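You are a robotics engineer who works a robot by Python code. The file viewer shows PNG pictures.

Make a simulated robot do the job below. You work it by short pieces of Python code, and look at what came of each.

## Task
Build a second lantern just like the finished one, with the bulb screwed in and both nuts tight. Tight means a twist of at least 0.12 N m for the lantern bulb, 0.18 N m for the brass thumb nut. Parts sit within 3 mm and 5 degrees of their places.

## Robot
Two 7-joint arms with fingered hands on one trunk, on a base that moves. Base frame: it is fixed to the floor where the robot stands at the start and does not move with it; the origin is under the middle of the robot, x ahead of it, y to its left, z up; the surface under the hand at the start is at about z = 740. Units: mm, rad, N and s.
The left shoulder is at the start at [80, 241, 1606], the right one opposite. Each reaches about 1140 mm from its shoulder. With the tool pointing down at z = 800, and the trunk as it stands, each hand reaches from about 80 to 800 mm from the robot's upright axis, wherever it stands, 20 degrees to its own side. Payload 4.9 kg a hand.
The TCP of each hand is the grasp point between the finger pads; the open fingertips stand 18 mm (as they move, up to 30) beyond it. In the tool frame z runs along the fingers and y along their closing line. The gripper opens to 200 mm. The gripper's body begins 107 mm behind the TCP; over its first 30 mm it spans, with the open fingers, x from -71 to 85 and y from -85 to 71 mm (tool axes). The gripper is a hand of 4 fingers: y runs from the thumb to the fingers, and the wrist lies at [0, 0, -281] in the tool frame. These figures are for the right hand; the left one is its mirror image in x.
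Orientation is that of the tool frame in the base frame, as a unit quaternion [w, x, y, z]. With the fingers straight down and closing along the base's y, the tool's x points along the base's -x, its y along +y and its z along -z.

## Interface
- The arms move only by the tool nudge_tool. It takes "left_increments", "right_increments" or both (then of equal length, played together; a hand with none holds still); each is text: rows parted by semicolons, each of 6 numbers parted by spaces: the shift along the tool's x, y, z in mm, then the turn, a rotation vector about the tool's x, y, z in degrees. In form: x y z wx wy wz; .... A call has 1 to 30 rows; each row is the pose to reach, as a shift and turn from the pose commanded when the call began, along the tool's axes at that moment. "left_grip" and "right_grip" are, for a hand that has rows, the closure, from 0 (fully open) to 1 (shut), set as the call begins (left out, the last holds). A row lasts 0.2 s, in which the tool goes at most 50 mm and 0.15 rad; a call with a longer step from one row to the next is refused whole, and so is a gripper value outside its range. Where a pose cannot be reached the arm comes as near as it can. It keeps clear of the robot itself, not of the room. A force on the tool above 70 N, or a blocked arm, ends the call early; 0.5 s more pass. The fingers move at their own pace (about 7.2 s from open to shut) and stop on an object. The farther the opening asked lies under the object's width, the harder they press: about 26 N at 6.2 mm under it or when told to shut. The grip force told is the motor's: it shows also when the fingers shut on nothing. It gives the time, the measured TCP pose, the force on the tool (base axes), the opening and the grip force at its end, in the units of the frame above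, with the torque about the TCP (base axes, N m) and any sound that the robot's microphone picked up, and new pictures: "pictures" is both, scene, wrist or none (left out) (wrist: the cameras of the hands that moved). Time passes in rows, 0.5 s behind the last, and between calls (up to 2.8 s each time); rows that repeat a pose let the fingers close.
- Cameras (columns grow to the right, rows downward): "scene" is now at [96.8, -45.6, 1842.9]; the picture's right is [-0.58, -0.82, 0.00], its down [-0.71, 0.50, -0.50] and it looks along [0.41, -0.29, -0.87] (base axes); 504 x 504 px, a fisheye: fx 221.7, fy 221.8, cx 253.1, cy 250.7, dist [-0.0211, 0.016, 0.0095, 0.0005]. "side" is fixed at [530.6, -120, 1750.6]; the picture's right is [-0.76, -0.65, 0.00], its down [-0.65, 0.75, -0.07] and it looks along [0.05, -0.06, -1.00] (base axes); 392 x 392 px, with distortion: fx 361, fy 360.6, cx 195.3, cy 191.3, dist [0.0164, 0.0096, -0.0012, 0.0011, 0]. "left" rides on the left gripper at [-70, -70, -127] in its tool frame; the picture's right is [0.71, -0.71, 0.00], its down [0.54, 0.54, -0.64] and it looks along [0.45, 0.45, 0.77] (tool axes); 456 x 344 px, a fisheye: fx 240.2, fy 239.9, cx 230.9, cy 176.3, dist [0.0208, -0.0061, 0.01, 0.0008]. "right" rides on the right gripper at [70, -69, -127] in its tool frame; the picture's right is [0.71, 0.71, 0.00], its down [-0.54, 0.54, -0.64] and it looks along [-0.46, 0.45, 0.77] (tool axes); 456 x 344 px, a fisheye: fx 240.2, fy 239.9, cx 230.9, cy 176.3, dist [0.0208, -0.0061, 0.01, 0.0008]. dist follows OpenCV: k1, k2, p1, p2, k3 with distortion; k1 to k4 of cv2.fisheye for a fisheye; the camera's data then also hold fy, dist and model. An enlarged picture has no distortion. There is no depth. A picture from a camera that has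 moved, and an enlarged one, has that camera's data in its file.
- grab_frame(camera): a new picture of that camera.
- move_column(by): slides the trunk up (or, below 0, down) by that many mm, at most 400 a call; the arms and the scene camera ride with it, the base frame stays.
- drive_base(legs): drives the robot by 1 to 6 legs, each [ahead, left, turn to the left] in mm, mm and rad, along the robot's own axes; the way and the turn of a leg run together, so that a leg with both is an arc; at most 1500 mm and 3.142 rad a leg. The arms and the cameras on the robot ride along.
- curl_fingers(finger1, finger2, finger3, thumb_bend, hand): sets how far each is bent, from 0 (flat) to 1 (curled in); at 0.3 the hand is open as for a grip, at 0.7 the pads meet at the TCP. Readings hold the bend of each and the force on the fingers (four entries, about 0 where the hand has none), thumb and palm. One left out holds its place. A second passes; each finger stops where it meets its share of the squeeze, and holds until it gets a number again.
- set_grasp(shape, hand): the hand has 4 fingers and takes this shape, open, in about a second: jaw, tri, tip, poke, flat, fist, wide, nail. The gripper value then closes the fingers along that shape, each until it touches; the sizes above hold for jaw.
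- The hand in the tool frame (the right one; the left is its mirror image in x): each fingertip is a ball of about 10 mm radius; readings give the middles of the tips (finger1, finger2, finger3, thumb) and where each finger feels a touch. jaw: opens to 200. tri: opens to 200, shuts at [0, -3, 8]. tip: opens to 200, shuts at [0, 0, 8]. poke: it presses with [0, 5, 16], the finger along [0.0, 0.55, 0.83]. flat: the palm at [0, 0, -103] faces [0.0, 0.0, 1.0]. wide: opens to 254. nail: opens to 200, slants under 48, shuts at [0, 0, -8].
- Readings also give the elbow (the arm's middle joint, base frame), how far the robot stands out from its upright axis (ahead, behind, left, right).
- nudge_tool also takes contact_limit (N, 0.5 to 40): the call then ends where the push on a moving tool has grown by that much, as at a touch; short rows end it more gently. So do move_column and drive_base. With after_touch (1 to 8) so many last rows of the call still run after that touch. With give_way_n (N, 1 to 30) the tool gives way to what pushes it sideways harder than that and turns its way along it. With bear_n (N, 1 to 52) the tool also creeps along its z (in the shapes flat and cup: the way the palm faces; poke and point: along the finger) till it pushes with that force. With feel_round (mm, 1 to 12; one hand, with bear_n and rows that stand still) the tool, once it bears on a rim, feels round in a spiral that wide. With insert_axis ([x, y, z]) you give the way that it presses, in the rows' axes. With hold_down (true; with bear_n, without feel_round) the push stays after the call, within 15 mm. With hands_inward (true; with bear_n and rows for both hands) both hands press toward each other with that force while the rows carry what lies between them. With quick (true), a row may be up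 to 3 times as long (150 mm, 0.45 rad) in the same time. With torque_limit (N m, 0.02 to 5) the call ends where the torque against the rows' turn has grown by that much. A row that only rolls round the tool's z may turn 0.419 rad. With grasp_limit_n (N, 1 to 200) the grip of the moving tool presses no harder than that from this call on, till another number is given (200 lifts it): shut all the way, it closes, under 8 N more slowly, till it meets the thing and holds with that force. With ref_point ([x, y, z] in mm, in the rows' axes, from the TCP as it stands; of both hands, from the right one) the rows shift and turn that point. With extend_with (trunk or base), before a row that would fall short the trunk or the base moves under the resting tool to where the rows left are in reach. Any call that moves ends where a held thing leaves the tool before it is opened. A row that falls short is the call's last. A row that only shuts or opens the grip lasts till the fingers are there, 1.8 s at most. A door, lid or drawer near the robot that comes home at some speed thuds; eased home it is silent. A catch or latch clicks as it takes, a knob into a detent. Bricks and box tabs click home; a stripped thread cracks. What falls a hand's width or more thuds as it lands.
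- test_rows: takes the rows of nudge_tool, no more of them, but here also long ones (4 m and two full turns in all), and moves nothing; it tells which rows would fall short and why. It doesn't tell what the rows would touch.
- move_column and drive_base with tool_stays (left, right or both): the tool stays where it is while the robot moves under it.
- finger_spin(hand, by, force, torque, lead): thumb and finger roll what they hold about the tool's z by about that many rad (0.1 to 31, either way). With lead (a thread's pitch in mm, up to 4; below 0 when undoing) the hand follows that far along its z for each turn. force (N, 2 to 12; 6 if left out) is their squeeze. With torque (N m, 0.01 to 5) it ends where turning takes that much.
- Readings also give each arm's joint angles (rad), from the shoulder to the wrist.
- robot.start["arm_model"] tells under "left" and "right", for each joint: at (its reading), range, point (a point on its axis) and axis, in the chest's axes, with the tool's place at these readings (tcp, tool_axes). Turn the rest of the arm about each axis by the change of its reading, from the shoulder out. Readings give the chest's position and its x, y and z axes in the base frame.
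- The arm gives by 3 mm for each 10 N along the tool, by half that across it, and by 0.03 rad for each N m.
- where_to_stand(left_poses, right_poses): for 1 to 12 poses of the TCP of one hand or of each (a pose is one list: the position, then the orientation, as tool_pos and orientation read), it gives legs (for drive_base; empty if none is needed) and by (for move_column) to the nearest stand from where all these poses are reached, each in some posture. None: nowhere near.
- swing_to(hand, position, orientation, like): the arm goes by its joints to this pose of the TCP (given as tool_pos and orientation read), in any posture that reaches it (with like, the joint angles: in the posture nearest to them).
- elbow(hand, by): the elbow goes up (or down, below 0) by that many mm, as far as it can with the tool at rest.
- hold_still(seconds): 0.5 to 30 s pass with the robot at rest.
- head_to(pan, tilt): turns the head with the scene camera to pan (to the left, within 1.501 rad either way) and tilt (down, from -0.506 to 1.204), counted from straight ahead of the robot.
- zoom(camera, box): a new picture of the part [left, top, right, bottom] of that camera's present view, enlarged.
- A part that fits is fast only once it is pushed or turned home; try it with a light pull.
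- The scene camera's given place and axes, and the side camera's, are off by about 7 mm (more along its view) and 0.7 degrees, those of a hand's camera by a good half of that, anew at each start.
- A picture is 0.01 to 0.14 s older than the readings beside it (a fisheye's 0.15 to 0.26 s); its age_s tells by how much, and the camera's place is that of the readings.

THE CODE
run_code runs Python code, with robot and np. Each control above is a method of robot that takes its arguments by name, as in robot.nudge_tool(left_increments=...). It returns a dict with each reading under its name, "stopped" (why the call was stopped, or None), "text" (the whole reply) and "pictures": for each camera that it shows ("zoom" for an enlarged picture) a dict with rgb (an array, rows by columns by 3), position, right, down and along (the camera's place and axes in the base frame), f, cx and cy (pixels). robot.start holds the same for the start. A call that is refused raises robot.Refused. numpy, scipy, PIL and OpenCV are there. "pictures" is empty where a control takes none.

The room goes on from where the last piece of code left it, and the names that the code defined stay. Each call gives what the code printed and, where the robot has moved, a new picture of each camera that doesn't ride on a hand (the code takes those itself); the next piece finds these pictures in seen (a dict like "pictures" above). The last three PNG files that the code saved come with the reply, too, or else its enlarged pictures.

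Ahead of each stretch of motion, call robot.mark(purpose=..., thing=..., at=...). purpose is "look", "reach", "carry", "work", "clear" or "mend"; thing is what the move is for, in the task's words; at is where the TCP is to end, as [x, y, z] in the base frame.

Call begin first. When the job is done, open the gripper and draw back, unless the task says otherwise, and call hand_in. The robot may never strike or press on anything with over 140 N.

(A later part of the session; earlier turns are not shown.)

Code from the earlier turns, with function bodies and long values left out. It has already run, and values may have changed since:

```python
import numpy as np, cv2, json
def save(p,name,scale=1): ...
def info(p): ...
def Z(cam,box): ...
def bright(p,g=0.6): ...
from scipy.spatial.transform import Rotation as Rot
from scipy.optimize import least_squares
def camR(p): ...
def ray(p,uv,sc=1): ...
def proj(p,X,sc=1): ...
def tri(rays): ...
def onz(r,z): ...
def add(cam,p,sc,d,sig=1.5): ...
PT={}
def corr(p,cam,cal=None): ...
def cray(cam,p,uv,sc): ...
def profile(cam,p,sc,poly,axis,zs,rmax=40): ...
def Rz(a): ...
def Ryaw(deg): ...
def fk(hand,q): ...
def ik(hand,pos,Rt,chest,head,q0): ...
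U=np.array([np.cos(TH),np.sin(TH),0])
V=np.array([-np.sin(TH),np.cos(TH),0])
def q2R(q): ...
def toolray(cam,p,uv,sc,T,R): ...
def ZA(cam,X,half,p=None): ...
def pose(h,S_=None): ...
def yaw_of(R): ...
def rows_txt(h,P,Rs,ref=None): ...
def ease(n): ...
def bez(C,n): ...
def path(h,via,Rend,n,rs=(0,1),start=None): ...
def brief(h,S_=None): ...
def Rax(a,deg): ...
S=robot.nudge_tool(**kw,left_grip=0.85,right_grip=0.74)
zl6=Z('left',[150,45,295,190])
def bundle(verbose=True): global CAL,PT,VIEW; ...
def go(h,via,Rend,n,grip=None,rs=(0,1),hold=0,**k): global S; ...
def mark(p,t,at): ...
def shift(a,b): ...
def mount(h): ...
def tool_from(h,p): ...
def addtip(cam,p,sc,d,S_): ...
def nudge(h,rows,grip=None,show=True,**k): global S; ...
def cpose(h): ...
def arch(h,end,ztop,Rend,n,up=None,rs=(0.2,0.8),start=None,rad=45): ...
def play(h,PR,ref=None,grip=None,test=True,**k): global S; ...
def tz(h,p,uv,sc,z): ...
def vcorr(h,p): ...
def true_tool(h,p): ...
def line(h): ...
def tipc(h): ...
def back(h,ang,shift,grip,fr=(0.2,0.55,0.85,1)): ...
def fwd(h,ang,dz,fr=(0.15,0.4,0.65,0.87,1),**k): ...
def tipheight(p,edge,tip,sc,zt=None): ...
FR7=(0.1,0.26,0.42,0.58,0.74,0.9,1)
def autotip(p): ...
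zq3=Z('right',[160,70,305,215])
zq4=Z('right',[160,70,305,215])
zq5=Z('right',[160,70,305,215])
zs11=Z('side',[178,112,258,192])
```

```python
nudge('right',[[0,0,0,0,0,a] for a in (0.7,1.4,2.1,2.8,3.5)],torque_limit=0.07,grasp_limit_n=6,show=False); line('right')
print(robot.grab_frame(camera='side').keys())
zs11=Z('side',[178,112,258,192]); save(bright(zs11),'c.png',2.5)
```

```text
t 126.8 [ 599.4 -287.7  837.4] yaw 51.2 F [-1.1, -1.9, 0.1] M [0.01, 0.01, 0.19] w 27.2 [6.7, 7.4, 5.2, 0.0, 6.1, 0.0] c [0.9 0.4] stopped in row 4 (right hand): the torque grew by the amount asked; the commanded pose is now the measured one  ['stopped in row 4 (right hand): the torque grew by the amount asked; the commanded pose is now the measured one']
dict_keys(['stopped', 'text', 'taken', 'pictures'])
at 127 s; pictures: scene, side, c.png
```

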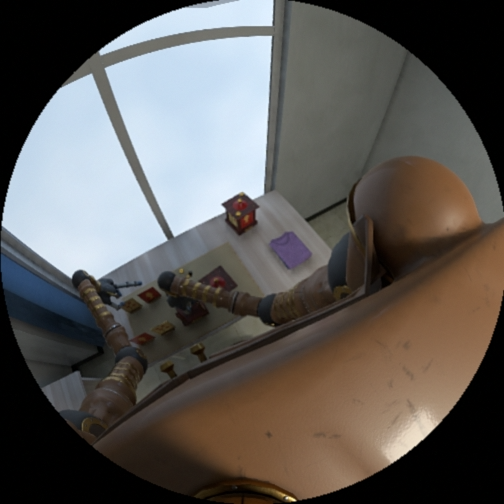

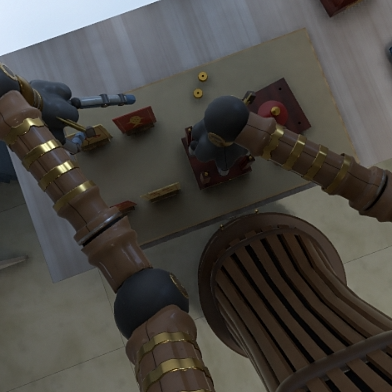

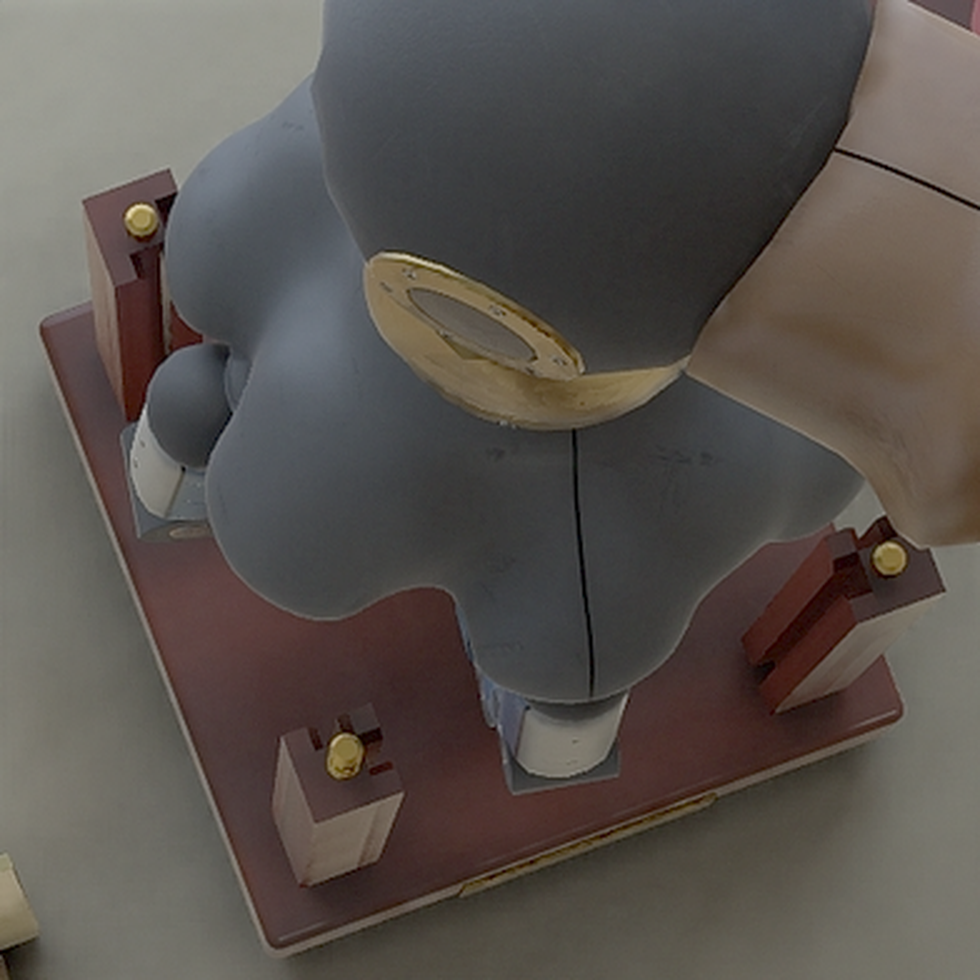

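```python
def uvz(u,v,z): return u*U+v*V+np.array([0,0,z])
TLt,RLt=true_tool('left',zl6)
P1=(PT['P1a']+PT['P1b'])/2; d=PT['P1a']-PT['P1b']; print(P1,np.degrees(np.arctan2(d[1],d[0])),TLt,yaw_of(RLt))
RP1=Rax(U,-8)@Ryaw(-118.5)
tgL=P1+[0,0,-18]-RP1@[0,-0.3,8]
n=20
pl=path('left',[[tgL[0],tgL[1],900],tgL],RP1,n,start=(TLt,RLt))
TR,RR=pose('right'); WAIT=uvz(664,-295,1040)
pr=arch('right',WAIT-[0,0,0.1],1040,Ryaw(16.5),n,rs=(0.35,1),rad=90)
kw=dict(left_increments='0 0 0 0 0 0; '+rows_txt('left',*pl,ref=(TLt,RLt)),right_increments='0 0 0 0 0 0; '+rows_txt('right',*pr))
t=robot.test_rows(**kw)['text']; print(t); assert t.startswith('every')
mark('clear','lantern bulb',WAIT)
S=robot.nudge_tool(**kw,right_grip=0.78); brief('left');brief('right')
T,R,r=cpose('right');T,R,l=cpose('left')
save(np.hstack([bright(r),bright(l)]),'a.png',2)
zl7=Z('left',[135,75,325,270]); save(bright(zl7),'b.png',3); S_e=S
zs12=Z('side',[178,106,262,190]); save(bright(zs12),'c.png',3)
```

```text
[877.26 -96.09 876.59] 61.52989206180405 [878.07 -97.86 924.59] -118.42290138908068
every row is in reach
left fingertips at the last pose, as now bent (base frame): [[811.0, -220.0, 900.0], [900.0, -107.0, 858.0], [949.0, 34.0, 860.0], [856.0, -84.0, 858.0]]
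right fingertips at the last pose, as now bent (base frame): [[417.0, -581.0, 1032.0], [433.0, -551.0, 1031.0], [464.0, -568.0, 1032.0], [447.0, -598.0, 1031.0]]
t 134.5 stopped: None | pos [879.6 -94.  865.5] yaw -118.4 z-axis [ -70. -123. -990.] | F [0.3, 1.1, -1.3] M [0.0, -0.04, 0.01] | w 30.2 ff 0.0 [0.0, 0.1, 0.0, 0.1, 0.0, 0.0]
   tips [[-146.2, 0.9, -14.1], [0.1, 23.9, 8.2], [146.2, -0.3, -13.7], [-0.4, -25.1, 8.3]] q [0.232, 0.387, 0.024, 1.133, 0.126, -1.562, -0.309] chest z 1606.1
   extra {"left joints allow a turn about the tool's z of": [2.793, -3.491], "right joints allow a turn about the tool's z of": [4.887, -2.269]}
t 134.5 stopped: None | pos [ 440.2 -576.1 1038.8] yaw 16.2 z-axis [   -1.    -4. -1000.] | F [-0.3, 0.1, 0.1] M [-0.04, 0.04, 0.01] | w 44.9 ff 0.0 [0.1, 0.0, 0.0, 0.0, 0.1, 0.0]
   tips [[31.5, 0.1, 7.8], [-0.4, 32.3, 7.4], [-31.9, 0.6, 7.8], [-0.2, -32.5, 8.1]] q [1.403, 0.768, -1.885, 2.11, 0.733, -1.756, -1.541] chest z 1606.1
   extra {"left joints allow a turn about the tool's z of": [2.793, -3.491], "right joints allow a turn about the tool's z of": [4.887, -2.269]}
   cam-pose [ 440.28 -575.42 1039.3 ] yaw 16.27 z-axis [   -2.    -1. -1000.]
   cam-pose [878.74 -96.01 866.35] yaw -118.41 z-axis [ -69. -121. -990.]
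at 135 s; pictures: scene, side, a.png, b.png, c.png
```

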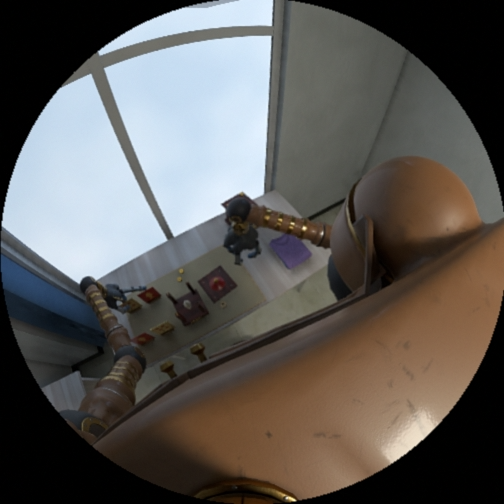

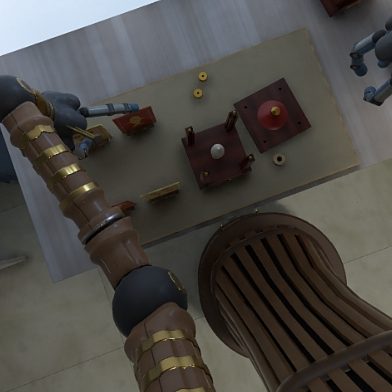

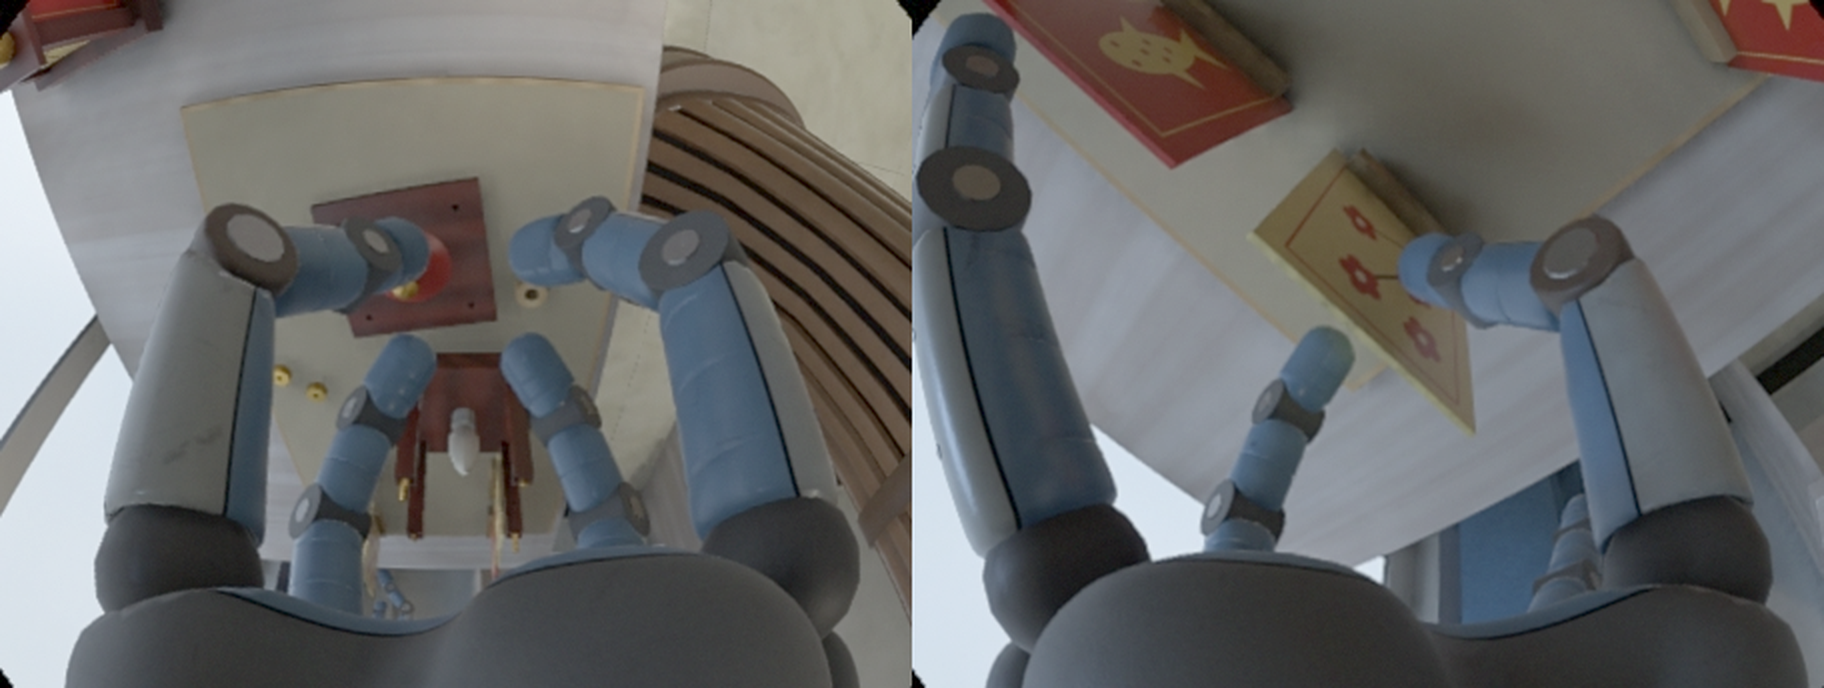

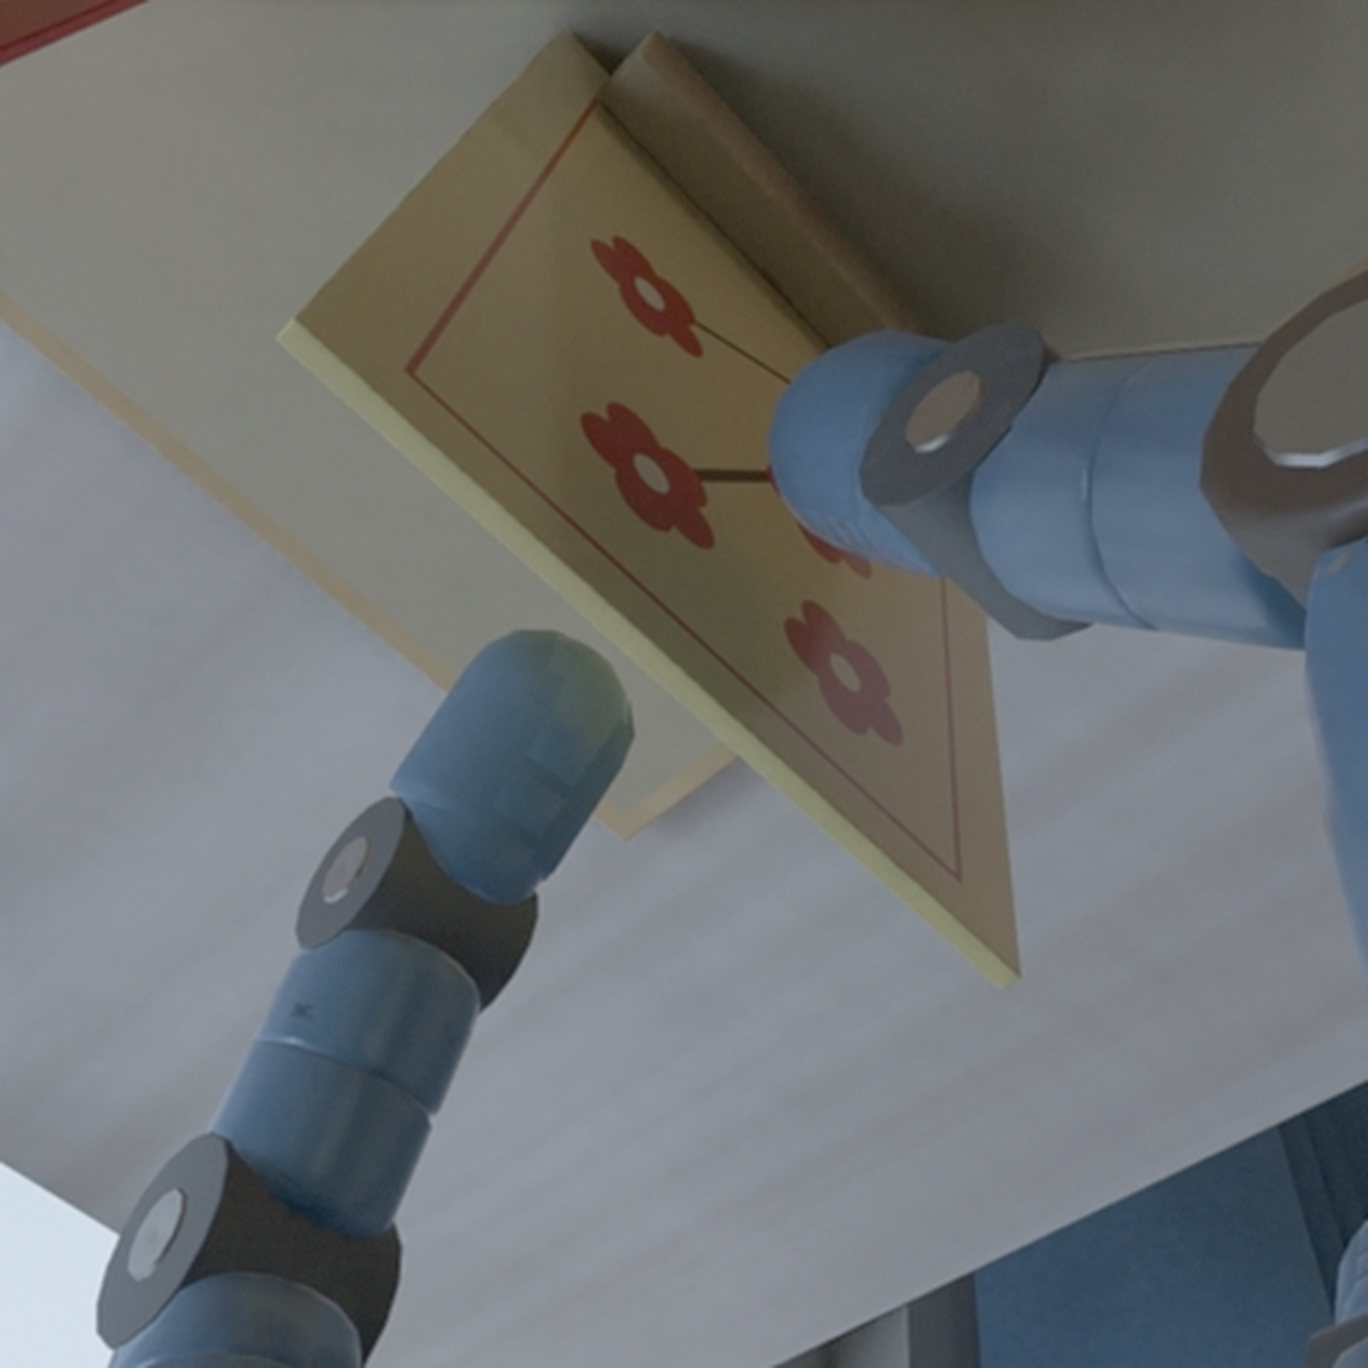

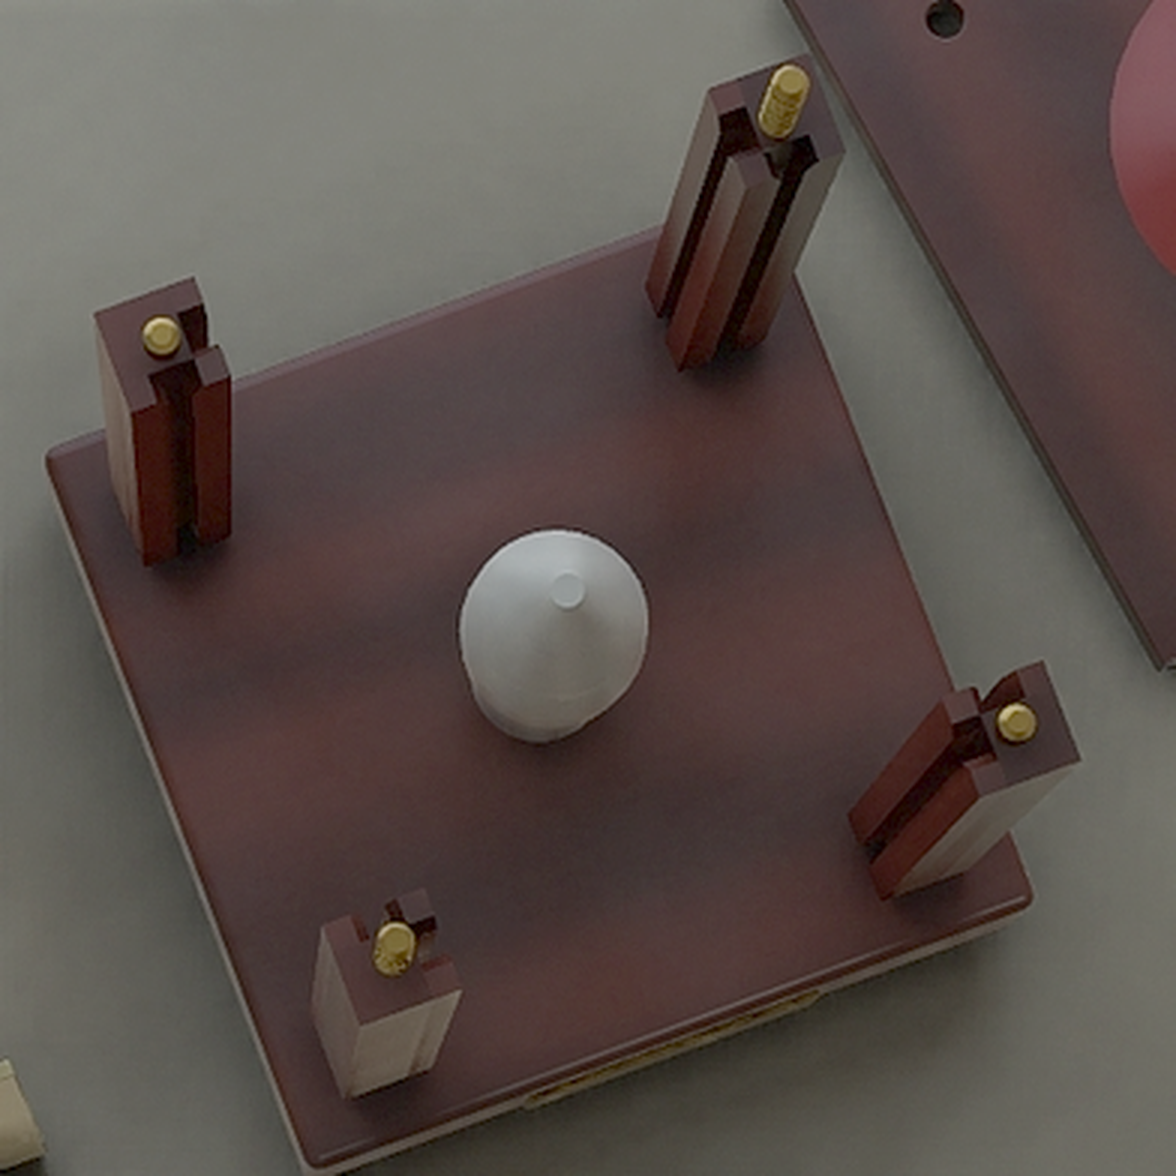

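```python
add('left',zl7,3,{'P1b':(286,328),'P1a':(1012,983),'mBL':(625,840),'f2':(651,474),'f4':(649,293),'f1':(845,672)},2)
bundle(['P1a','P1b','P2a','P2b','P3a','P3b','P4a','P4b','BL','BR','FL','FR'])
TLt,RLt=true_tool('left',zl7); print(TLt,yaw_of(RLt))
for k in ('P1a','P1b','f1','f2','f4'): print(k,RLt.T@(PT[k]-TLt))
L={k:onz(cray('side',zs12,uv,3),PT[k][2]) for k,uv in {'BL':(161,334),'BR':(791,82),'FR':(1018,720),'FL':(396,939)}.items()}
LC=np.mean(list(L.values()),axis=0); LC[2]=0
du=(L['BL']+L['BR']-L['FL']-L['FR']); dv=(L['BL']+L['FL']-L['BR']-L['FR'])
LA=(np.degrees(np.arctan2(du[1],du[0]))+np.degrees(np.arctan2(dv[1],dv[0]))-90)/2; print(LC,LA,np.linalg.norm(du[:2])/2,np.linalg.norm(dv[:2])/2)
for n,uv in [('BL groove(left side) outer-bottom',(148,375)),('inner-bottom',(192,360)),('outer-mouth',(159,403)),('inner-mouth',(203,387)),('BR back groove a',(719,114)),('b',(746,106)),('c',(760,148)),('d',(732,156)),('BR right groove a',(809,135)),('b',(819,161)),('c',(776,176))]:
    X=onz(cray('side',zs12,uv,3),908.5)-LC; print(n,round(X@U,1),round(X@V,1))
for uv in [(176,556),(199,548)]:
    X=onz(cray('side',zs12,uv,3),778.5)-LC; print('groove at foot',round(X@U,1),round(X@V,1))
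print('thickness',tz('left',zl7,(276,338),3,-3),tz('left',zl7,(296,318),3,-3))
```

```text
cost 54.28939070793619 rms mm 0.2873153816379966 [] tips [0.81 0.48 1.   1.25 1.35 1.23]
side [ 0.91  2.58  4.39  0.05  0.04 -0.33] [1.35 1.36 1.36 0.08 0.08 0.07]
scene [  2.71   3.19 -25.92   0.42  -0.11  -0.38] [1.92 1.96 1.76 0.11 0.11 0.1 ]
right [-3.42  1.2  -0.12 -0.53  0.14  0.18] [0.39 0.44 0.83 0.09 0.09 0.09]
left [-0.11  2.39  4.08  0.38  0.01  0.13] [0.47 0.55 0.89 0.11 0.11 0.1 ]
  view left [ 654.5  -16.4 1153.3] [-0.69  0.15 -0.56  0.06 -0.13 -0.02]
  view left [ 699.9 -418.9 1152.8] [0.46 1.05 0.77 0.01 0.12 0.02]
  view left [ 793.5 -108.2 1002. ] [-0.28 -0.48 -0.44  0.02 -0.01  0.01]
  view left [ 793.8 -109.8 1060.4] [ 0.44 -0.25 -0.13 -0.03  0.01  0.03]
  view right [ 233.7 -878.3 1133.1] [-0.03 -0.34  0.15  0.12 -0.07 -0.02]
  view right [ 434.6 -631.5 1132.7] [ 0.12 -0.38 -0.23  0.04  0.03 -0.  ]
  view right [ 490.2 -487.2  923.8] [-0.04  0.78 -0.66 -0.01 -0.01  0.08]
  view right [ 490.7 -492.  1002.8] [-0.71 -1.49  0.08  0.01  0.03 -0.04]
  view right [ 629.4 -382.7  995.2] [-0.83 -0.83 -0.21 -0.09 -0.04  0.03]
  view scene [  96.8  -45.6 1842.9] [ 0.11 -0.16  0.25  0.03 -0.02  0.03]
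  view scene [ 182.1 -204.9 1842.7] [ 0.06  0.35 -0.36 -0.    0.01 -0.05]
  view side [ 530.6 -120.  1750.6] [ 0.  0.  0.  0.  0. -0.]
BL [ 674.42 -265.05  918.05] [0.41 0.47 0.82]
BR [ 621.55 -361.58  933.4 ] [0.38 0.45 0.79]
FL [ 577.5  -212.41  933.34] [0.43 0.49 0.81]
FR [ 524.88 -309.27  918.09] [0.41 0.48 0.82]
P1a [901.63 -51.74 876.61] [0.69 0.64 0.91]
P1b [ 853.78 -139.95  876.58] [0.58 0.56 0.91]
P2a [ 839.45 -166.3   876.57] [0.57 0.57 0.91]
P2b [ 791.75 -254.07  876.59] [0.55 0.55 0.9 ]
P3a [725.35  43.77 876.59] [0.75 0.78 0.91]
P3b [677.31 -44.29 876.58] [0.53 0.57 0.91]
P4a [663.16 -70.77 876.6 ] [0.5  0.55 0.9 ]
P4b [ 615.36 -158.66  876.61] [0.46 0.52 0.9 ]
[878.17 -96.5  866.45] -118.4211738385527
P1a [ 48.62  -0.71 -17.1 ]
P1b [-50.74  -0.81  -3.09]
f1 [23.   -2.36 13.3 ]
f2 [-9.29 -3.   18.92]
f4 [-11.56  -3.83  61.12]
[ 598.65 -287.39    0.  ] -28.425135254599464 110.012284850118 110.2960531480998
BL groove(left side) outer-bottom 51.4 59.1
inner-bottom 51.3 51.3
outer-mouth 46.3 59.0
inner-mouth 46.3 51.1
BR back groove a 60.1 -46.8
b 59.8 -51.6
c 52.2 -51.2
d 52.6 -46.3
BR right groove a 51.5 -59.8
b 46.7 -59.8
c 46.8 -52.1
groove at foot 46.2 57.7
groove at foot 46.2 52.9
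thickness [-50.68   0.64  -3.  ] [-50.54  -2.13  -3.  ]
at 135 s; pictures: none, as the robot has not moved
```

```python
mark('reach','blossom panel',TLt)
nudge('left',[[0]*6],grip=1,grasp_limit_n=14)
zl8=Z('left',[135,75,325,270]); save(bright(zl8),'b.png',3)
```

```text
t 136.0 stopped: None | pos [879.5 -94.  865.3] yaw -118.4 z-axis [ -70. -123. -990.] | F [-0.3, 0.3, -0.1] M [-0.04, 0.02, 0.02] | w 0.0 ff 13.9 [0.0, 9.3, 0.0, 0.1, 9.3, 0.0]
   tips [[-141.8, -0.2, -10.2], [-0.3, 9.7, 7.9], [142.6, 0.4, -10.0], [-0.3, -7.5, 6.8]] q [0.232, 0.387, 0.024, 1.133, 0.126, -1.564, -0.309] chest z 1606.1
   extra {'left_mean force': [0.04, -0.01, -0.13], 'left_touch': [None, [-0.2, 1.8, 7.7], None, [0.1, -1.0, 7.9]], 'right_mean force': [-0.07, 0.02, -0.14], "left joints allow a turn about the tool's z of": [2.793, -3.491]}
at 136 s; pictures: scene, side, b.png
```

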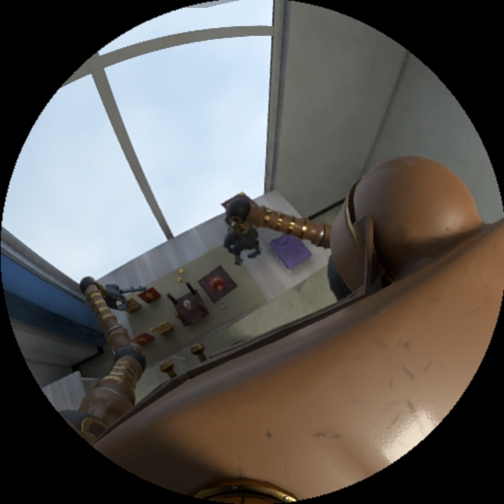

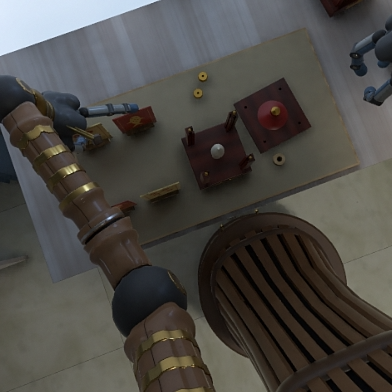

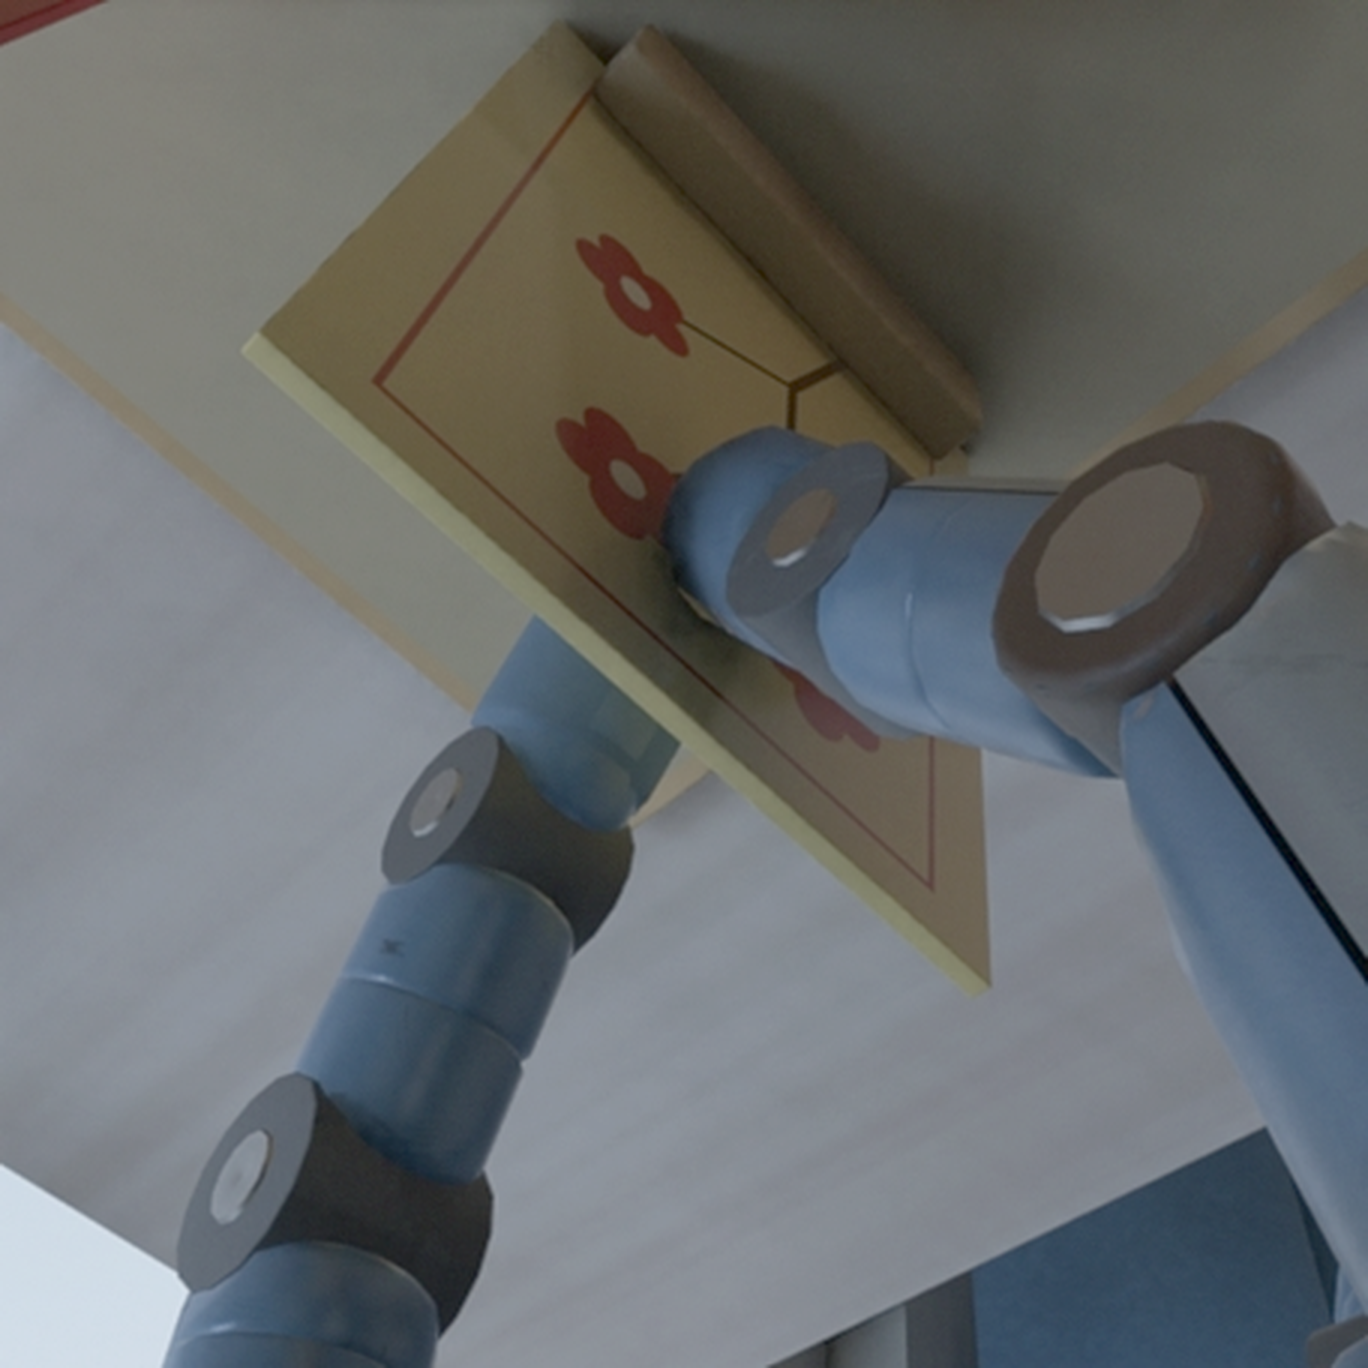

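```python
def LU(): a=np.radians(LA); return np.array([np.cos(a),np.sin(a),0]),np.array([-np.sin(a),np.cos(a),0])
lu,lv=LU()
bot_tool=RLt.T@((PT['P1a']+PT['P1b'])/2-[0,0,130]-TLt); bot_tool[1]=1.0; print(bot_tool)
Rg=Rz(np.radians(90+LA+28.5))@RP1
tg=LC-55*lv+[0,0,944]-Rg@bot_tool; print(tg)
mark('carry','blossom panel',tg)
play('left',arch('left',tg,tg[2]+8,Rg,22,start=(TLt,RLt),rs=(0.3,0.95),rad=70),ref=(TLt,RLt))
T,R,l=cpose('left');T,R,r=cpose('right')
save(np.hstack([bright(r),bright(l)]),'a.png',2)
zl9=Z('left',[135,55,335,265]); save(bright(zl9),'b.png',3); S_f=S
zr17=Z('right',[185,205,285,300]); save(bright(zr17),'c.png',2.5)
```

```text
[ 17.04   1.   118.64]
[ 572.32 -336.8  1063.85]
Traceback (most recent call last):
  File "code35", line 7, in <module>
    play('left',arch('left',tg,tg[2]+8,Rg,22,start=(TLt,RLt),rs=(0.3,0.95),rad=70),ref=(TLt,RLt))
    ~~~~^^^^^^^^^^^^^^^^^^^^^^^^^^^^^^^^^^^^^^^^^^^^^^^^^^^^^^^^^^^^^^^^^^^^^^^^^^^^^^^^^^^^^^^^^
  File "code22", line 18, in play
    S=robot.nudge_tool(**kw,**k); brief(h); return S
Refused: row 9 steps farther than a row can; nothing moved
at 136 s; pictures: scene, side
```

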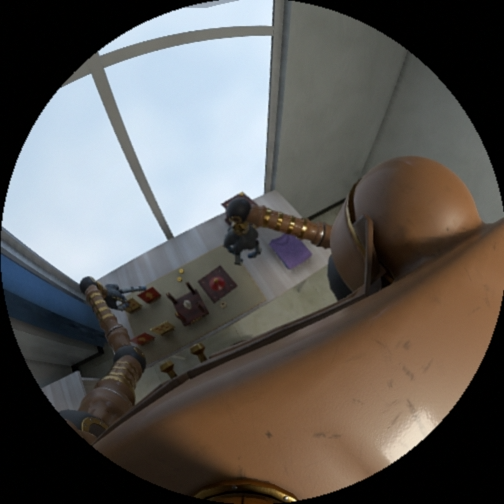

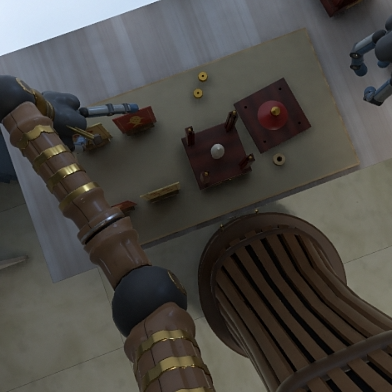

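```python
play('left',arch('left',tg,tg[2]+8,Rg,26,start=(TLt,RLt),rs=(0.1,1),rad=70),ref=(TLt,RLt))
T,R,l=cpose('left');T,R,r=cpose('right')
save(np.hstack([bright(r),bright(l)]),'a.png',2)
zl9=Z('left',[135,55,335,265]); save(bright(zl9),'b.png',3); S_f=S
zr17=Z('right',[185,205,285,300]); save(bright(zr17),'c.png',2.5)
```

```text
t 142.2 stopped: None | pos [ 573.  -334.5 1062.6] yaw -28.4 z-axis [ 124.  -64. -990.] | F [-0.4, -0.2, -0.4] M [0.02, -0.01, 0.01] | w 0.0 ff 13.8 [0.0, 12.5, 0.0, 0.0, 12.4, 0.0]
   tips [[-115.0, -0.2, 5.7], [0.0, 8.0, 8.2], [114.7, -0.2, 5.7], [-0.3, -7.5, 6.8]] q [-0.358, 0.077, -0.199, 2.042, -0.061, -1.991, 2.049] chest z 1604.8
   extra {'left_touch': [None, [0.8, 1.9, 7.3], None, [0.0, -0.7, 7.6]], "left joints allow a turn about the tool's z of": [5.061, -0.873]}
   cam-pose [ 571.85 -334.94 1063.9 ] yaw -28.23 z-axis [ 125.  -64. -990.]
   cam-pose [ 440.51 -575.15 1038.86] yaw 16.27 z-axis [   -2.    -1. -1000.]
at 142 s; pictures: scene, side, a.png, b.png, c.png
```

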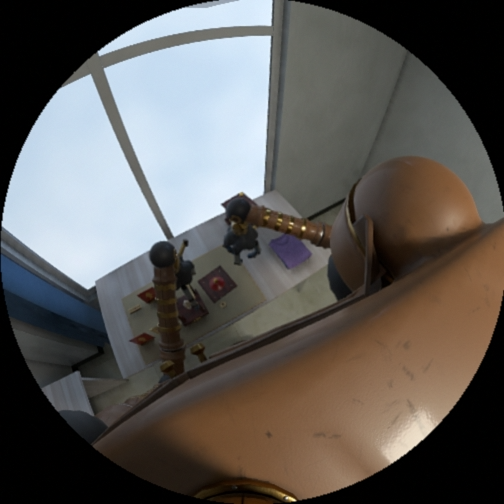

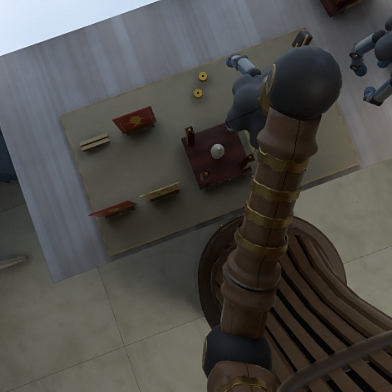

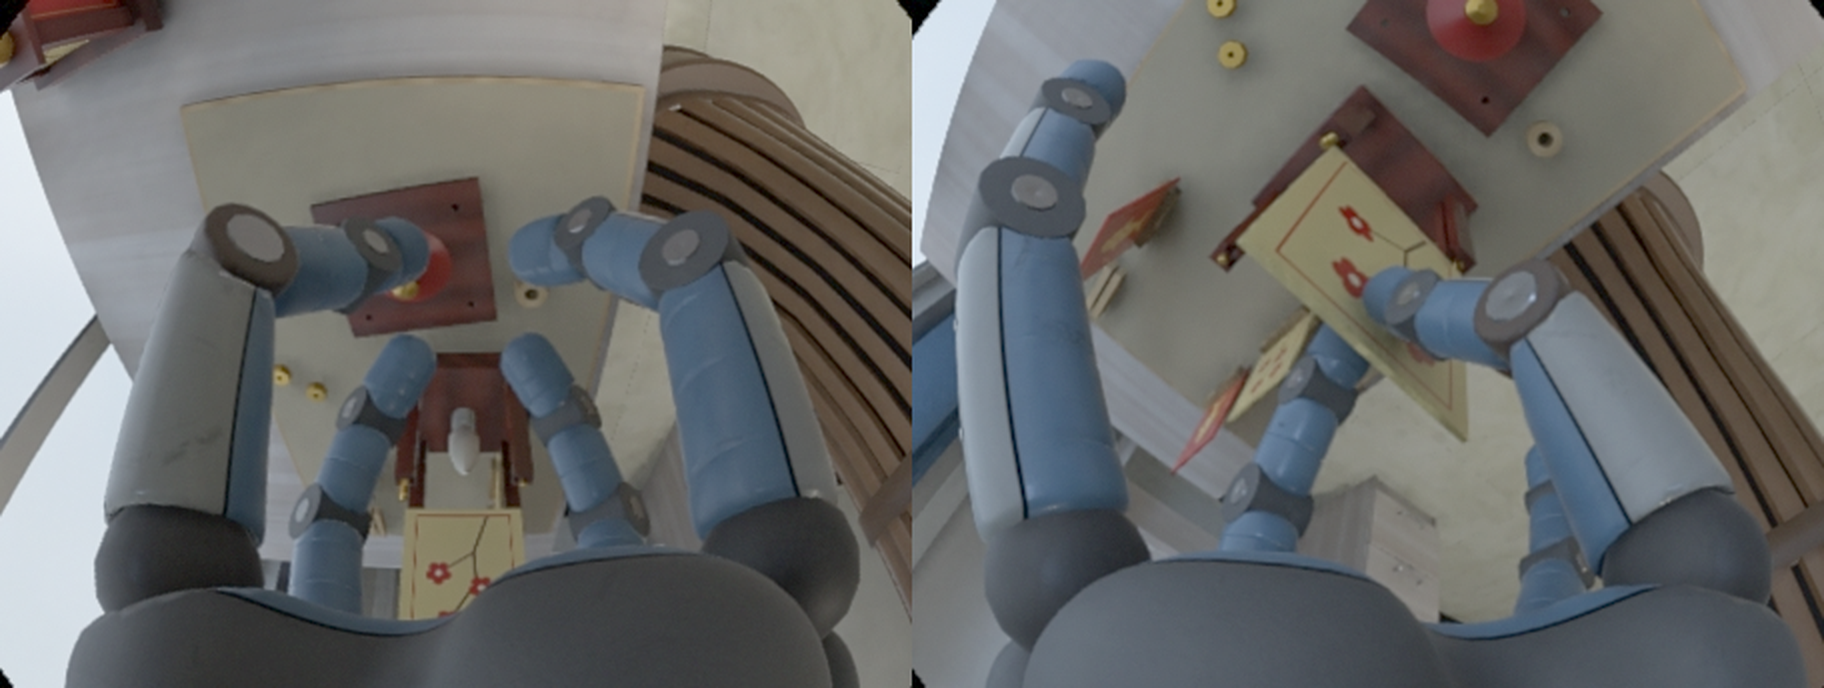

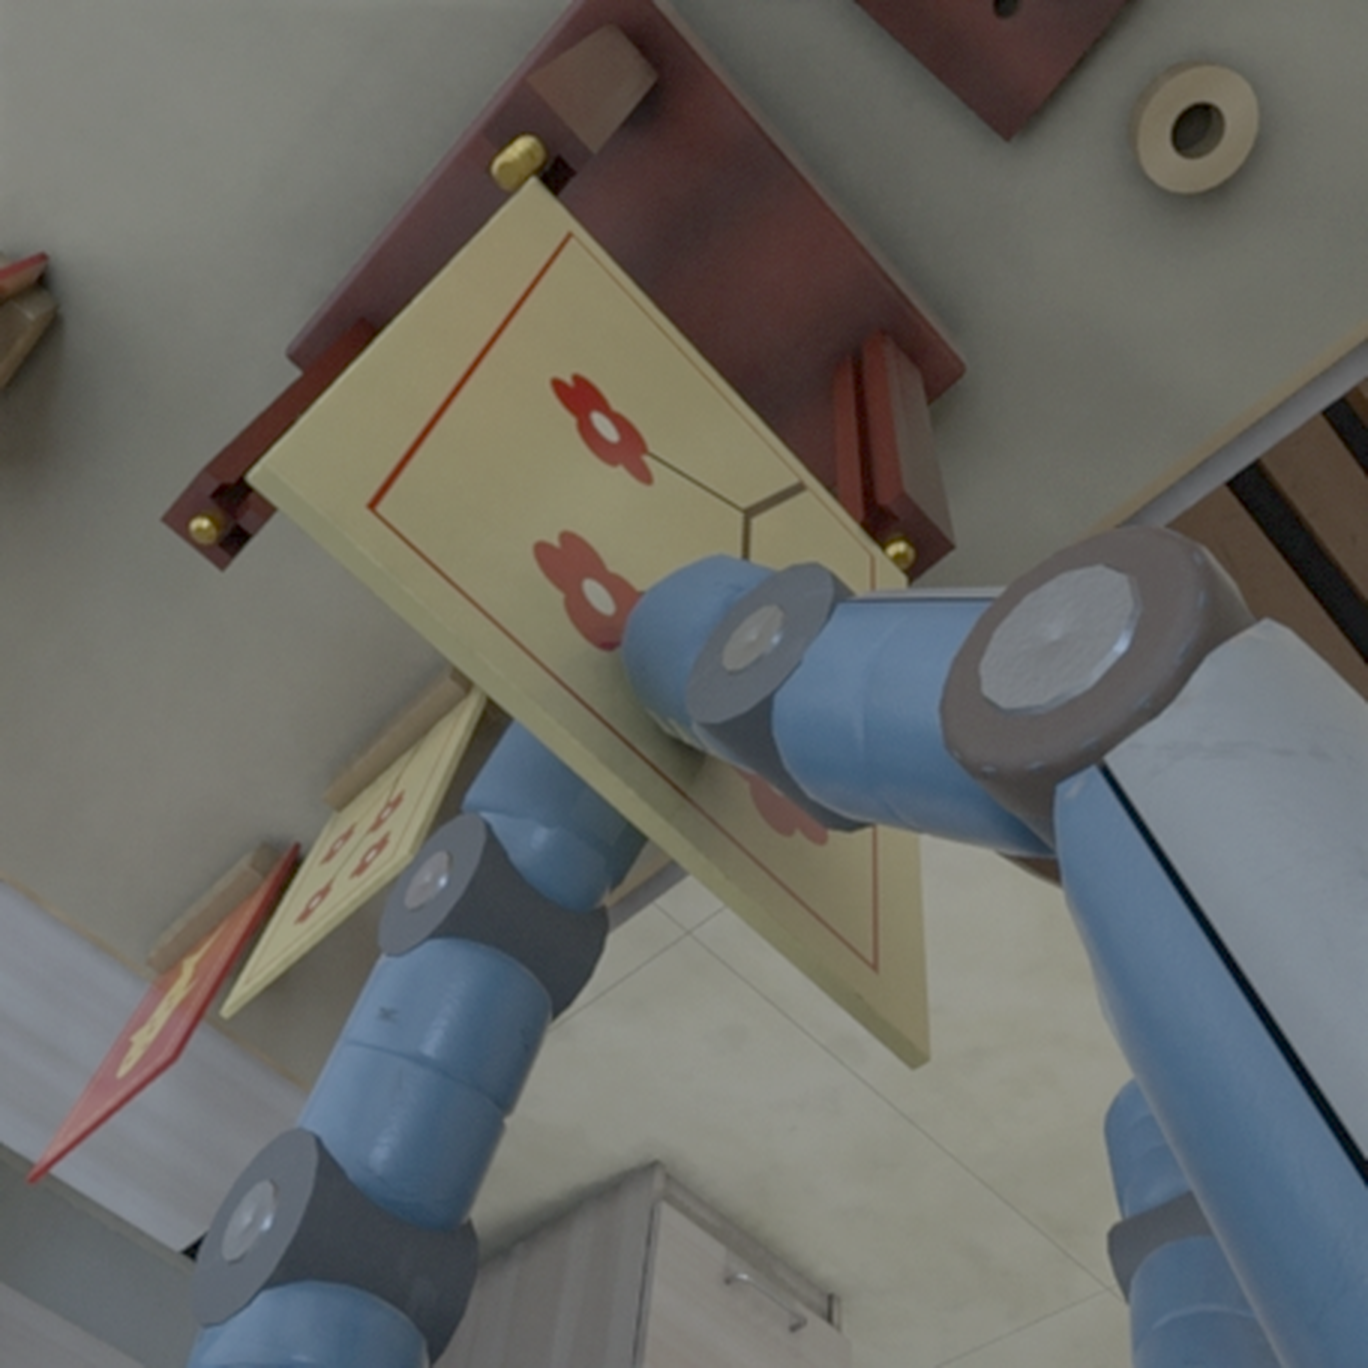

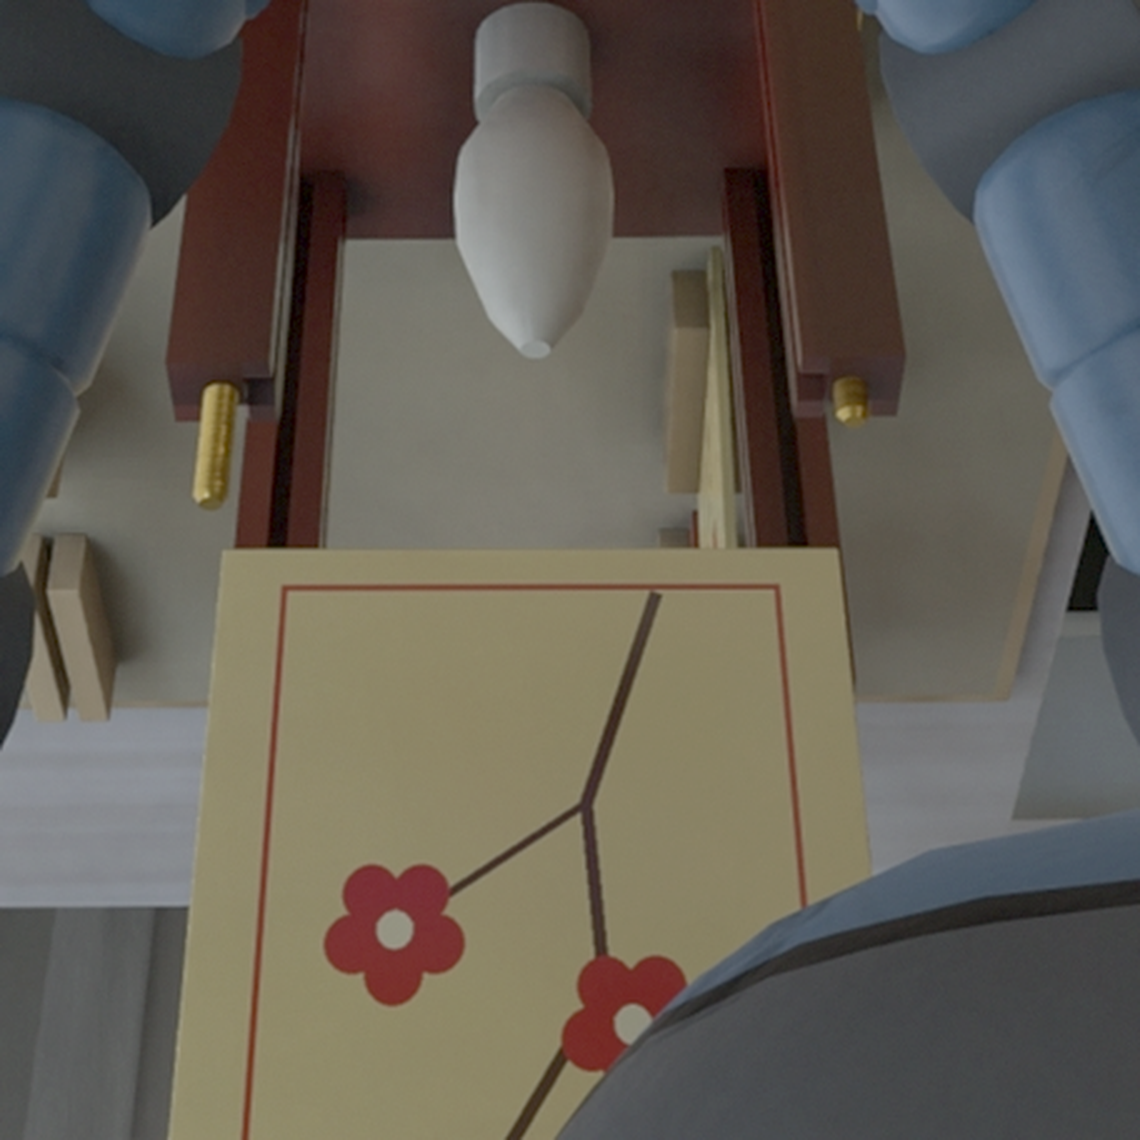

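```python
def fitcam(cam,p,sc,pairs,sp=0.9,sr=0.13):
    q=corr(p,cam); R=camR(q); o=q['position']
    D=[R.T@ray(q,uv,sc)[1] for X,uv in pairs]
    def f(x):
        Rc=Rot.from_rotvec(np.radians(x[3:])).as_matrix(); out=[x[:3]/sp,x[3:]/sr]
        for (X,uv),d in zip(pairs,D):
            v=Rc.T@(R.T@(X-o)-x[:3]); out.append((v-d*np.linalg.norm(v))/0.25)
        return np.concatenate(out)
    s=least_squares(f,np.zeros(6)); print(cam,'view corr',s.x,'res',np.linalg.norm(s.fun[6:].reshape(-1,3),axis=1)*.25)
    return corr(q,'x',{'x':s.x})
PW,PH=50.1,130.
def fitpanel(obs,c0,R0_,edges=()):
    # panel frame: origin bottom centre, x along width, y normal, z up
    def f(x):
        R=Rot.from_rotvec(x[3:6]).as_matrix()@R0_; c=c0+x[:3]; out=[[x[6]/1.0]]
        for q,sc,m,uv in obs:
            m=np.array(m,float); m[2]*=1+x[6]/PH
            o,d=ray(q,uv,sc); v=c+R@m-o; out.append((v-d*(v@d))/0.25)
        for q,sc,m,uv in edges:
            o,d=ray(q,uv,sc); nrm=np.cross(d,R[:,2]); nrm/=np.linalg.norm(nrm); out.append([(c+R@np.array(m)-o)@nrm/0.25])
        return np.concatenate(out)
    s=least_squares(f,np.zeros(7)); sd=np.sqrt(np.diag(np.linalg.inv(s.jac.T@s.jac)))
    print('res',np.round(np.linalg.norm(s.fun[1:1+3*len(obs)].reshape(-1,3),axis=1)*.25,2),s.fun[1+3*len(obs):]*.25,'dH',s.x[6])
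    print('bottom offset (width,normal,up)',R0_.T@s.x[:3],'rot deg',np.degrees(R0_.T@s.x[3:6]),'sd',sd[:3],np.degrees(sd[3:6]))
    return c0+s.x[:3],Rot.from_rotvec(s.x[3:6]).as_matrix()@R0_
ZT=np.array([0,0,1.])
L['tip']=onz(cray('side',zs12,(567,590),3),865); print(L['tip']-LC)
ql=fitcam('left',zl9,3,[(L['BR'],(508,168)),(L['FR'],(899,556)),(L['BL'],(202,531)),(PT['r4'],(1008,141))])
qr=fitcam('right',zr17,2.5,[(L['BR'],(208,501)),(L['FR'],(853,419)),(L['tip'],(537,350))])
Rs_=np.c_[lu,lv,ZT]; cs=LC-55*lv+[0,0,908.5]
c,Rp=fitpanel([(ql,3,(PW,-1.5,0),(533,176)),(ql,3,(-PW,-1.5,0),(908,578)),(ql,3,(PW,-1.5,PH),(263,461)),(ql,3,(PW,1.5,PH),(245,478)),(ql,3,(-PW,-1.5,PH),(930,1058)),(ql,3,(-PW,1.5,PH),(914,1069)),
 (qr,2.5,(PW,-1.5,0),(222,549)),(qr,2.5,(-PW,-1.5,0),(837,548))],cs,Rs_,[(qr,2.5,(PW,-1.5,0),(168,1130)),(qr,2.5,(-PW,-1.5,0),(871,860))])
```

```text
[ -0.07   0.2  865.  ]
left view corr [-0.04 -1.14 -0.08  0.07 -0.07  0.4 ] res [0.41 0.15 0.61 0.27]
right view corr [ 0.49 -0.92  1.24  0.11 -0.08 -0.1 ] res [0.46 0.3  0.43]
res [0.15 0.33 0.24 0.1  0.25 0.22 0.38 0.04] [-0.27  0.19] dH -0.1947706486854536
bottom offset (width,normal,up) [ 0.96 -4.   37.53] rot deg [-2.33  0.05 -0.28] sd [0.13 0.2  0.24] [0.13 0.09 0.13]
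at 142 s; pictures: none, as the robot has not moved
```

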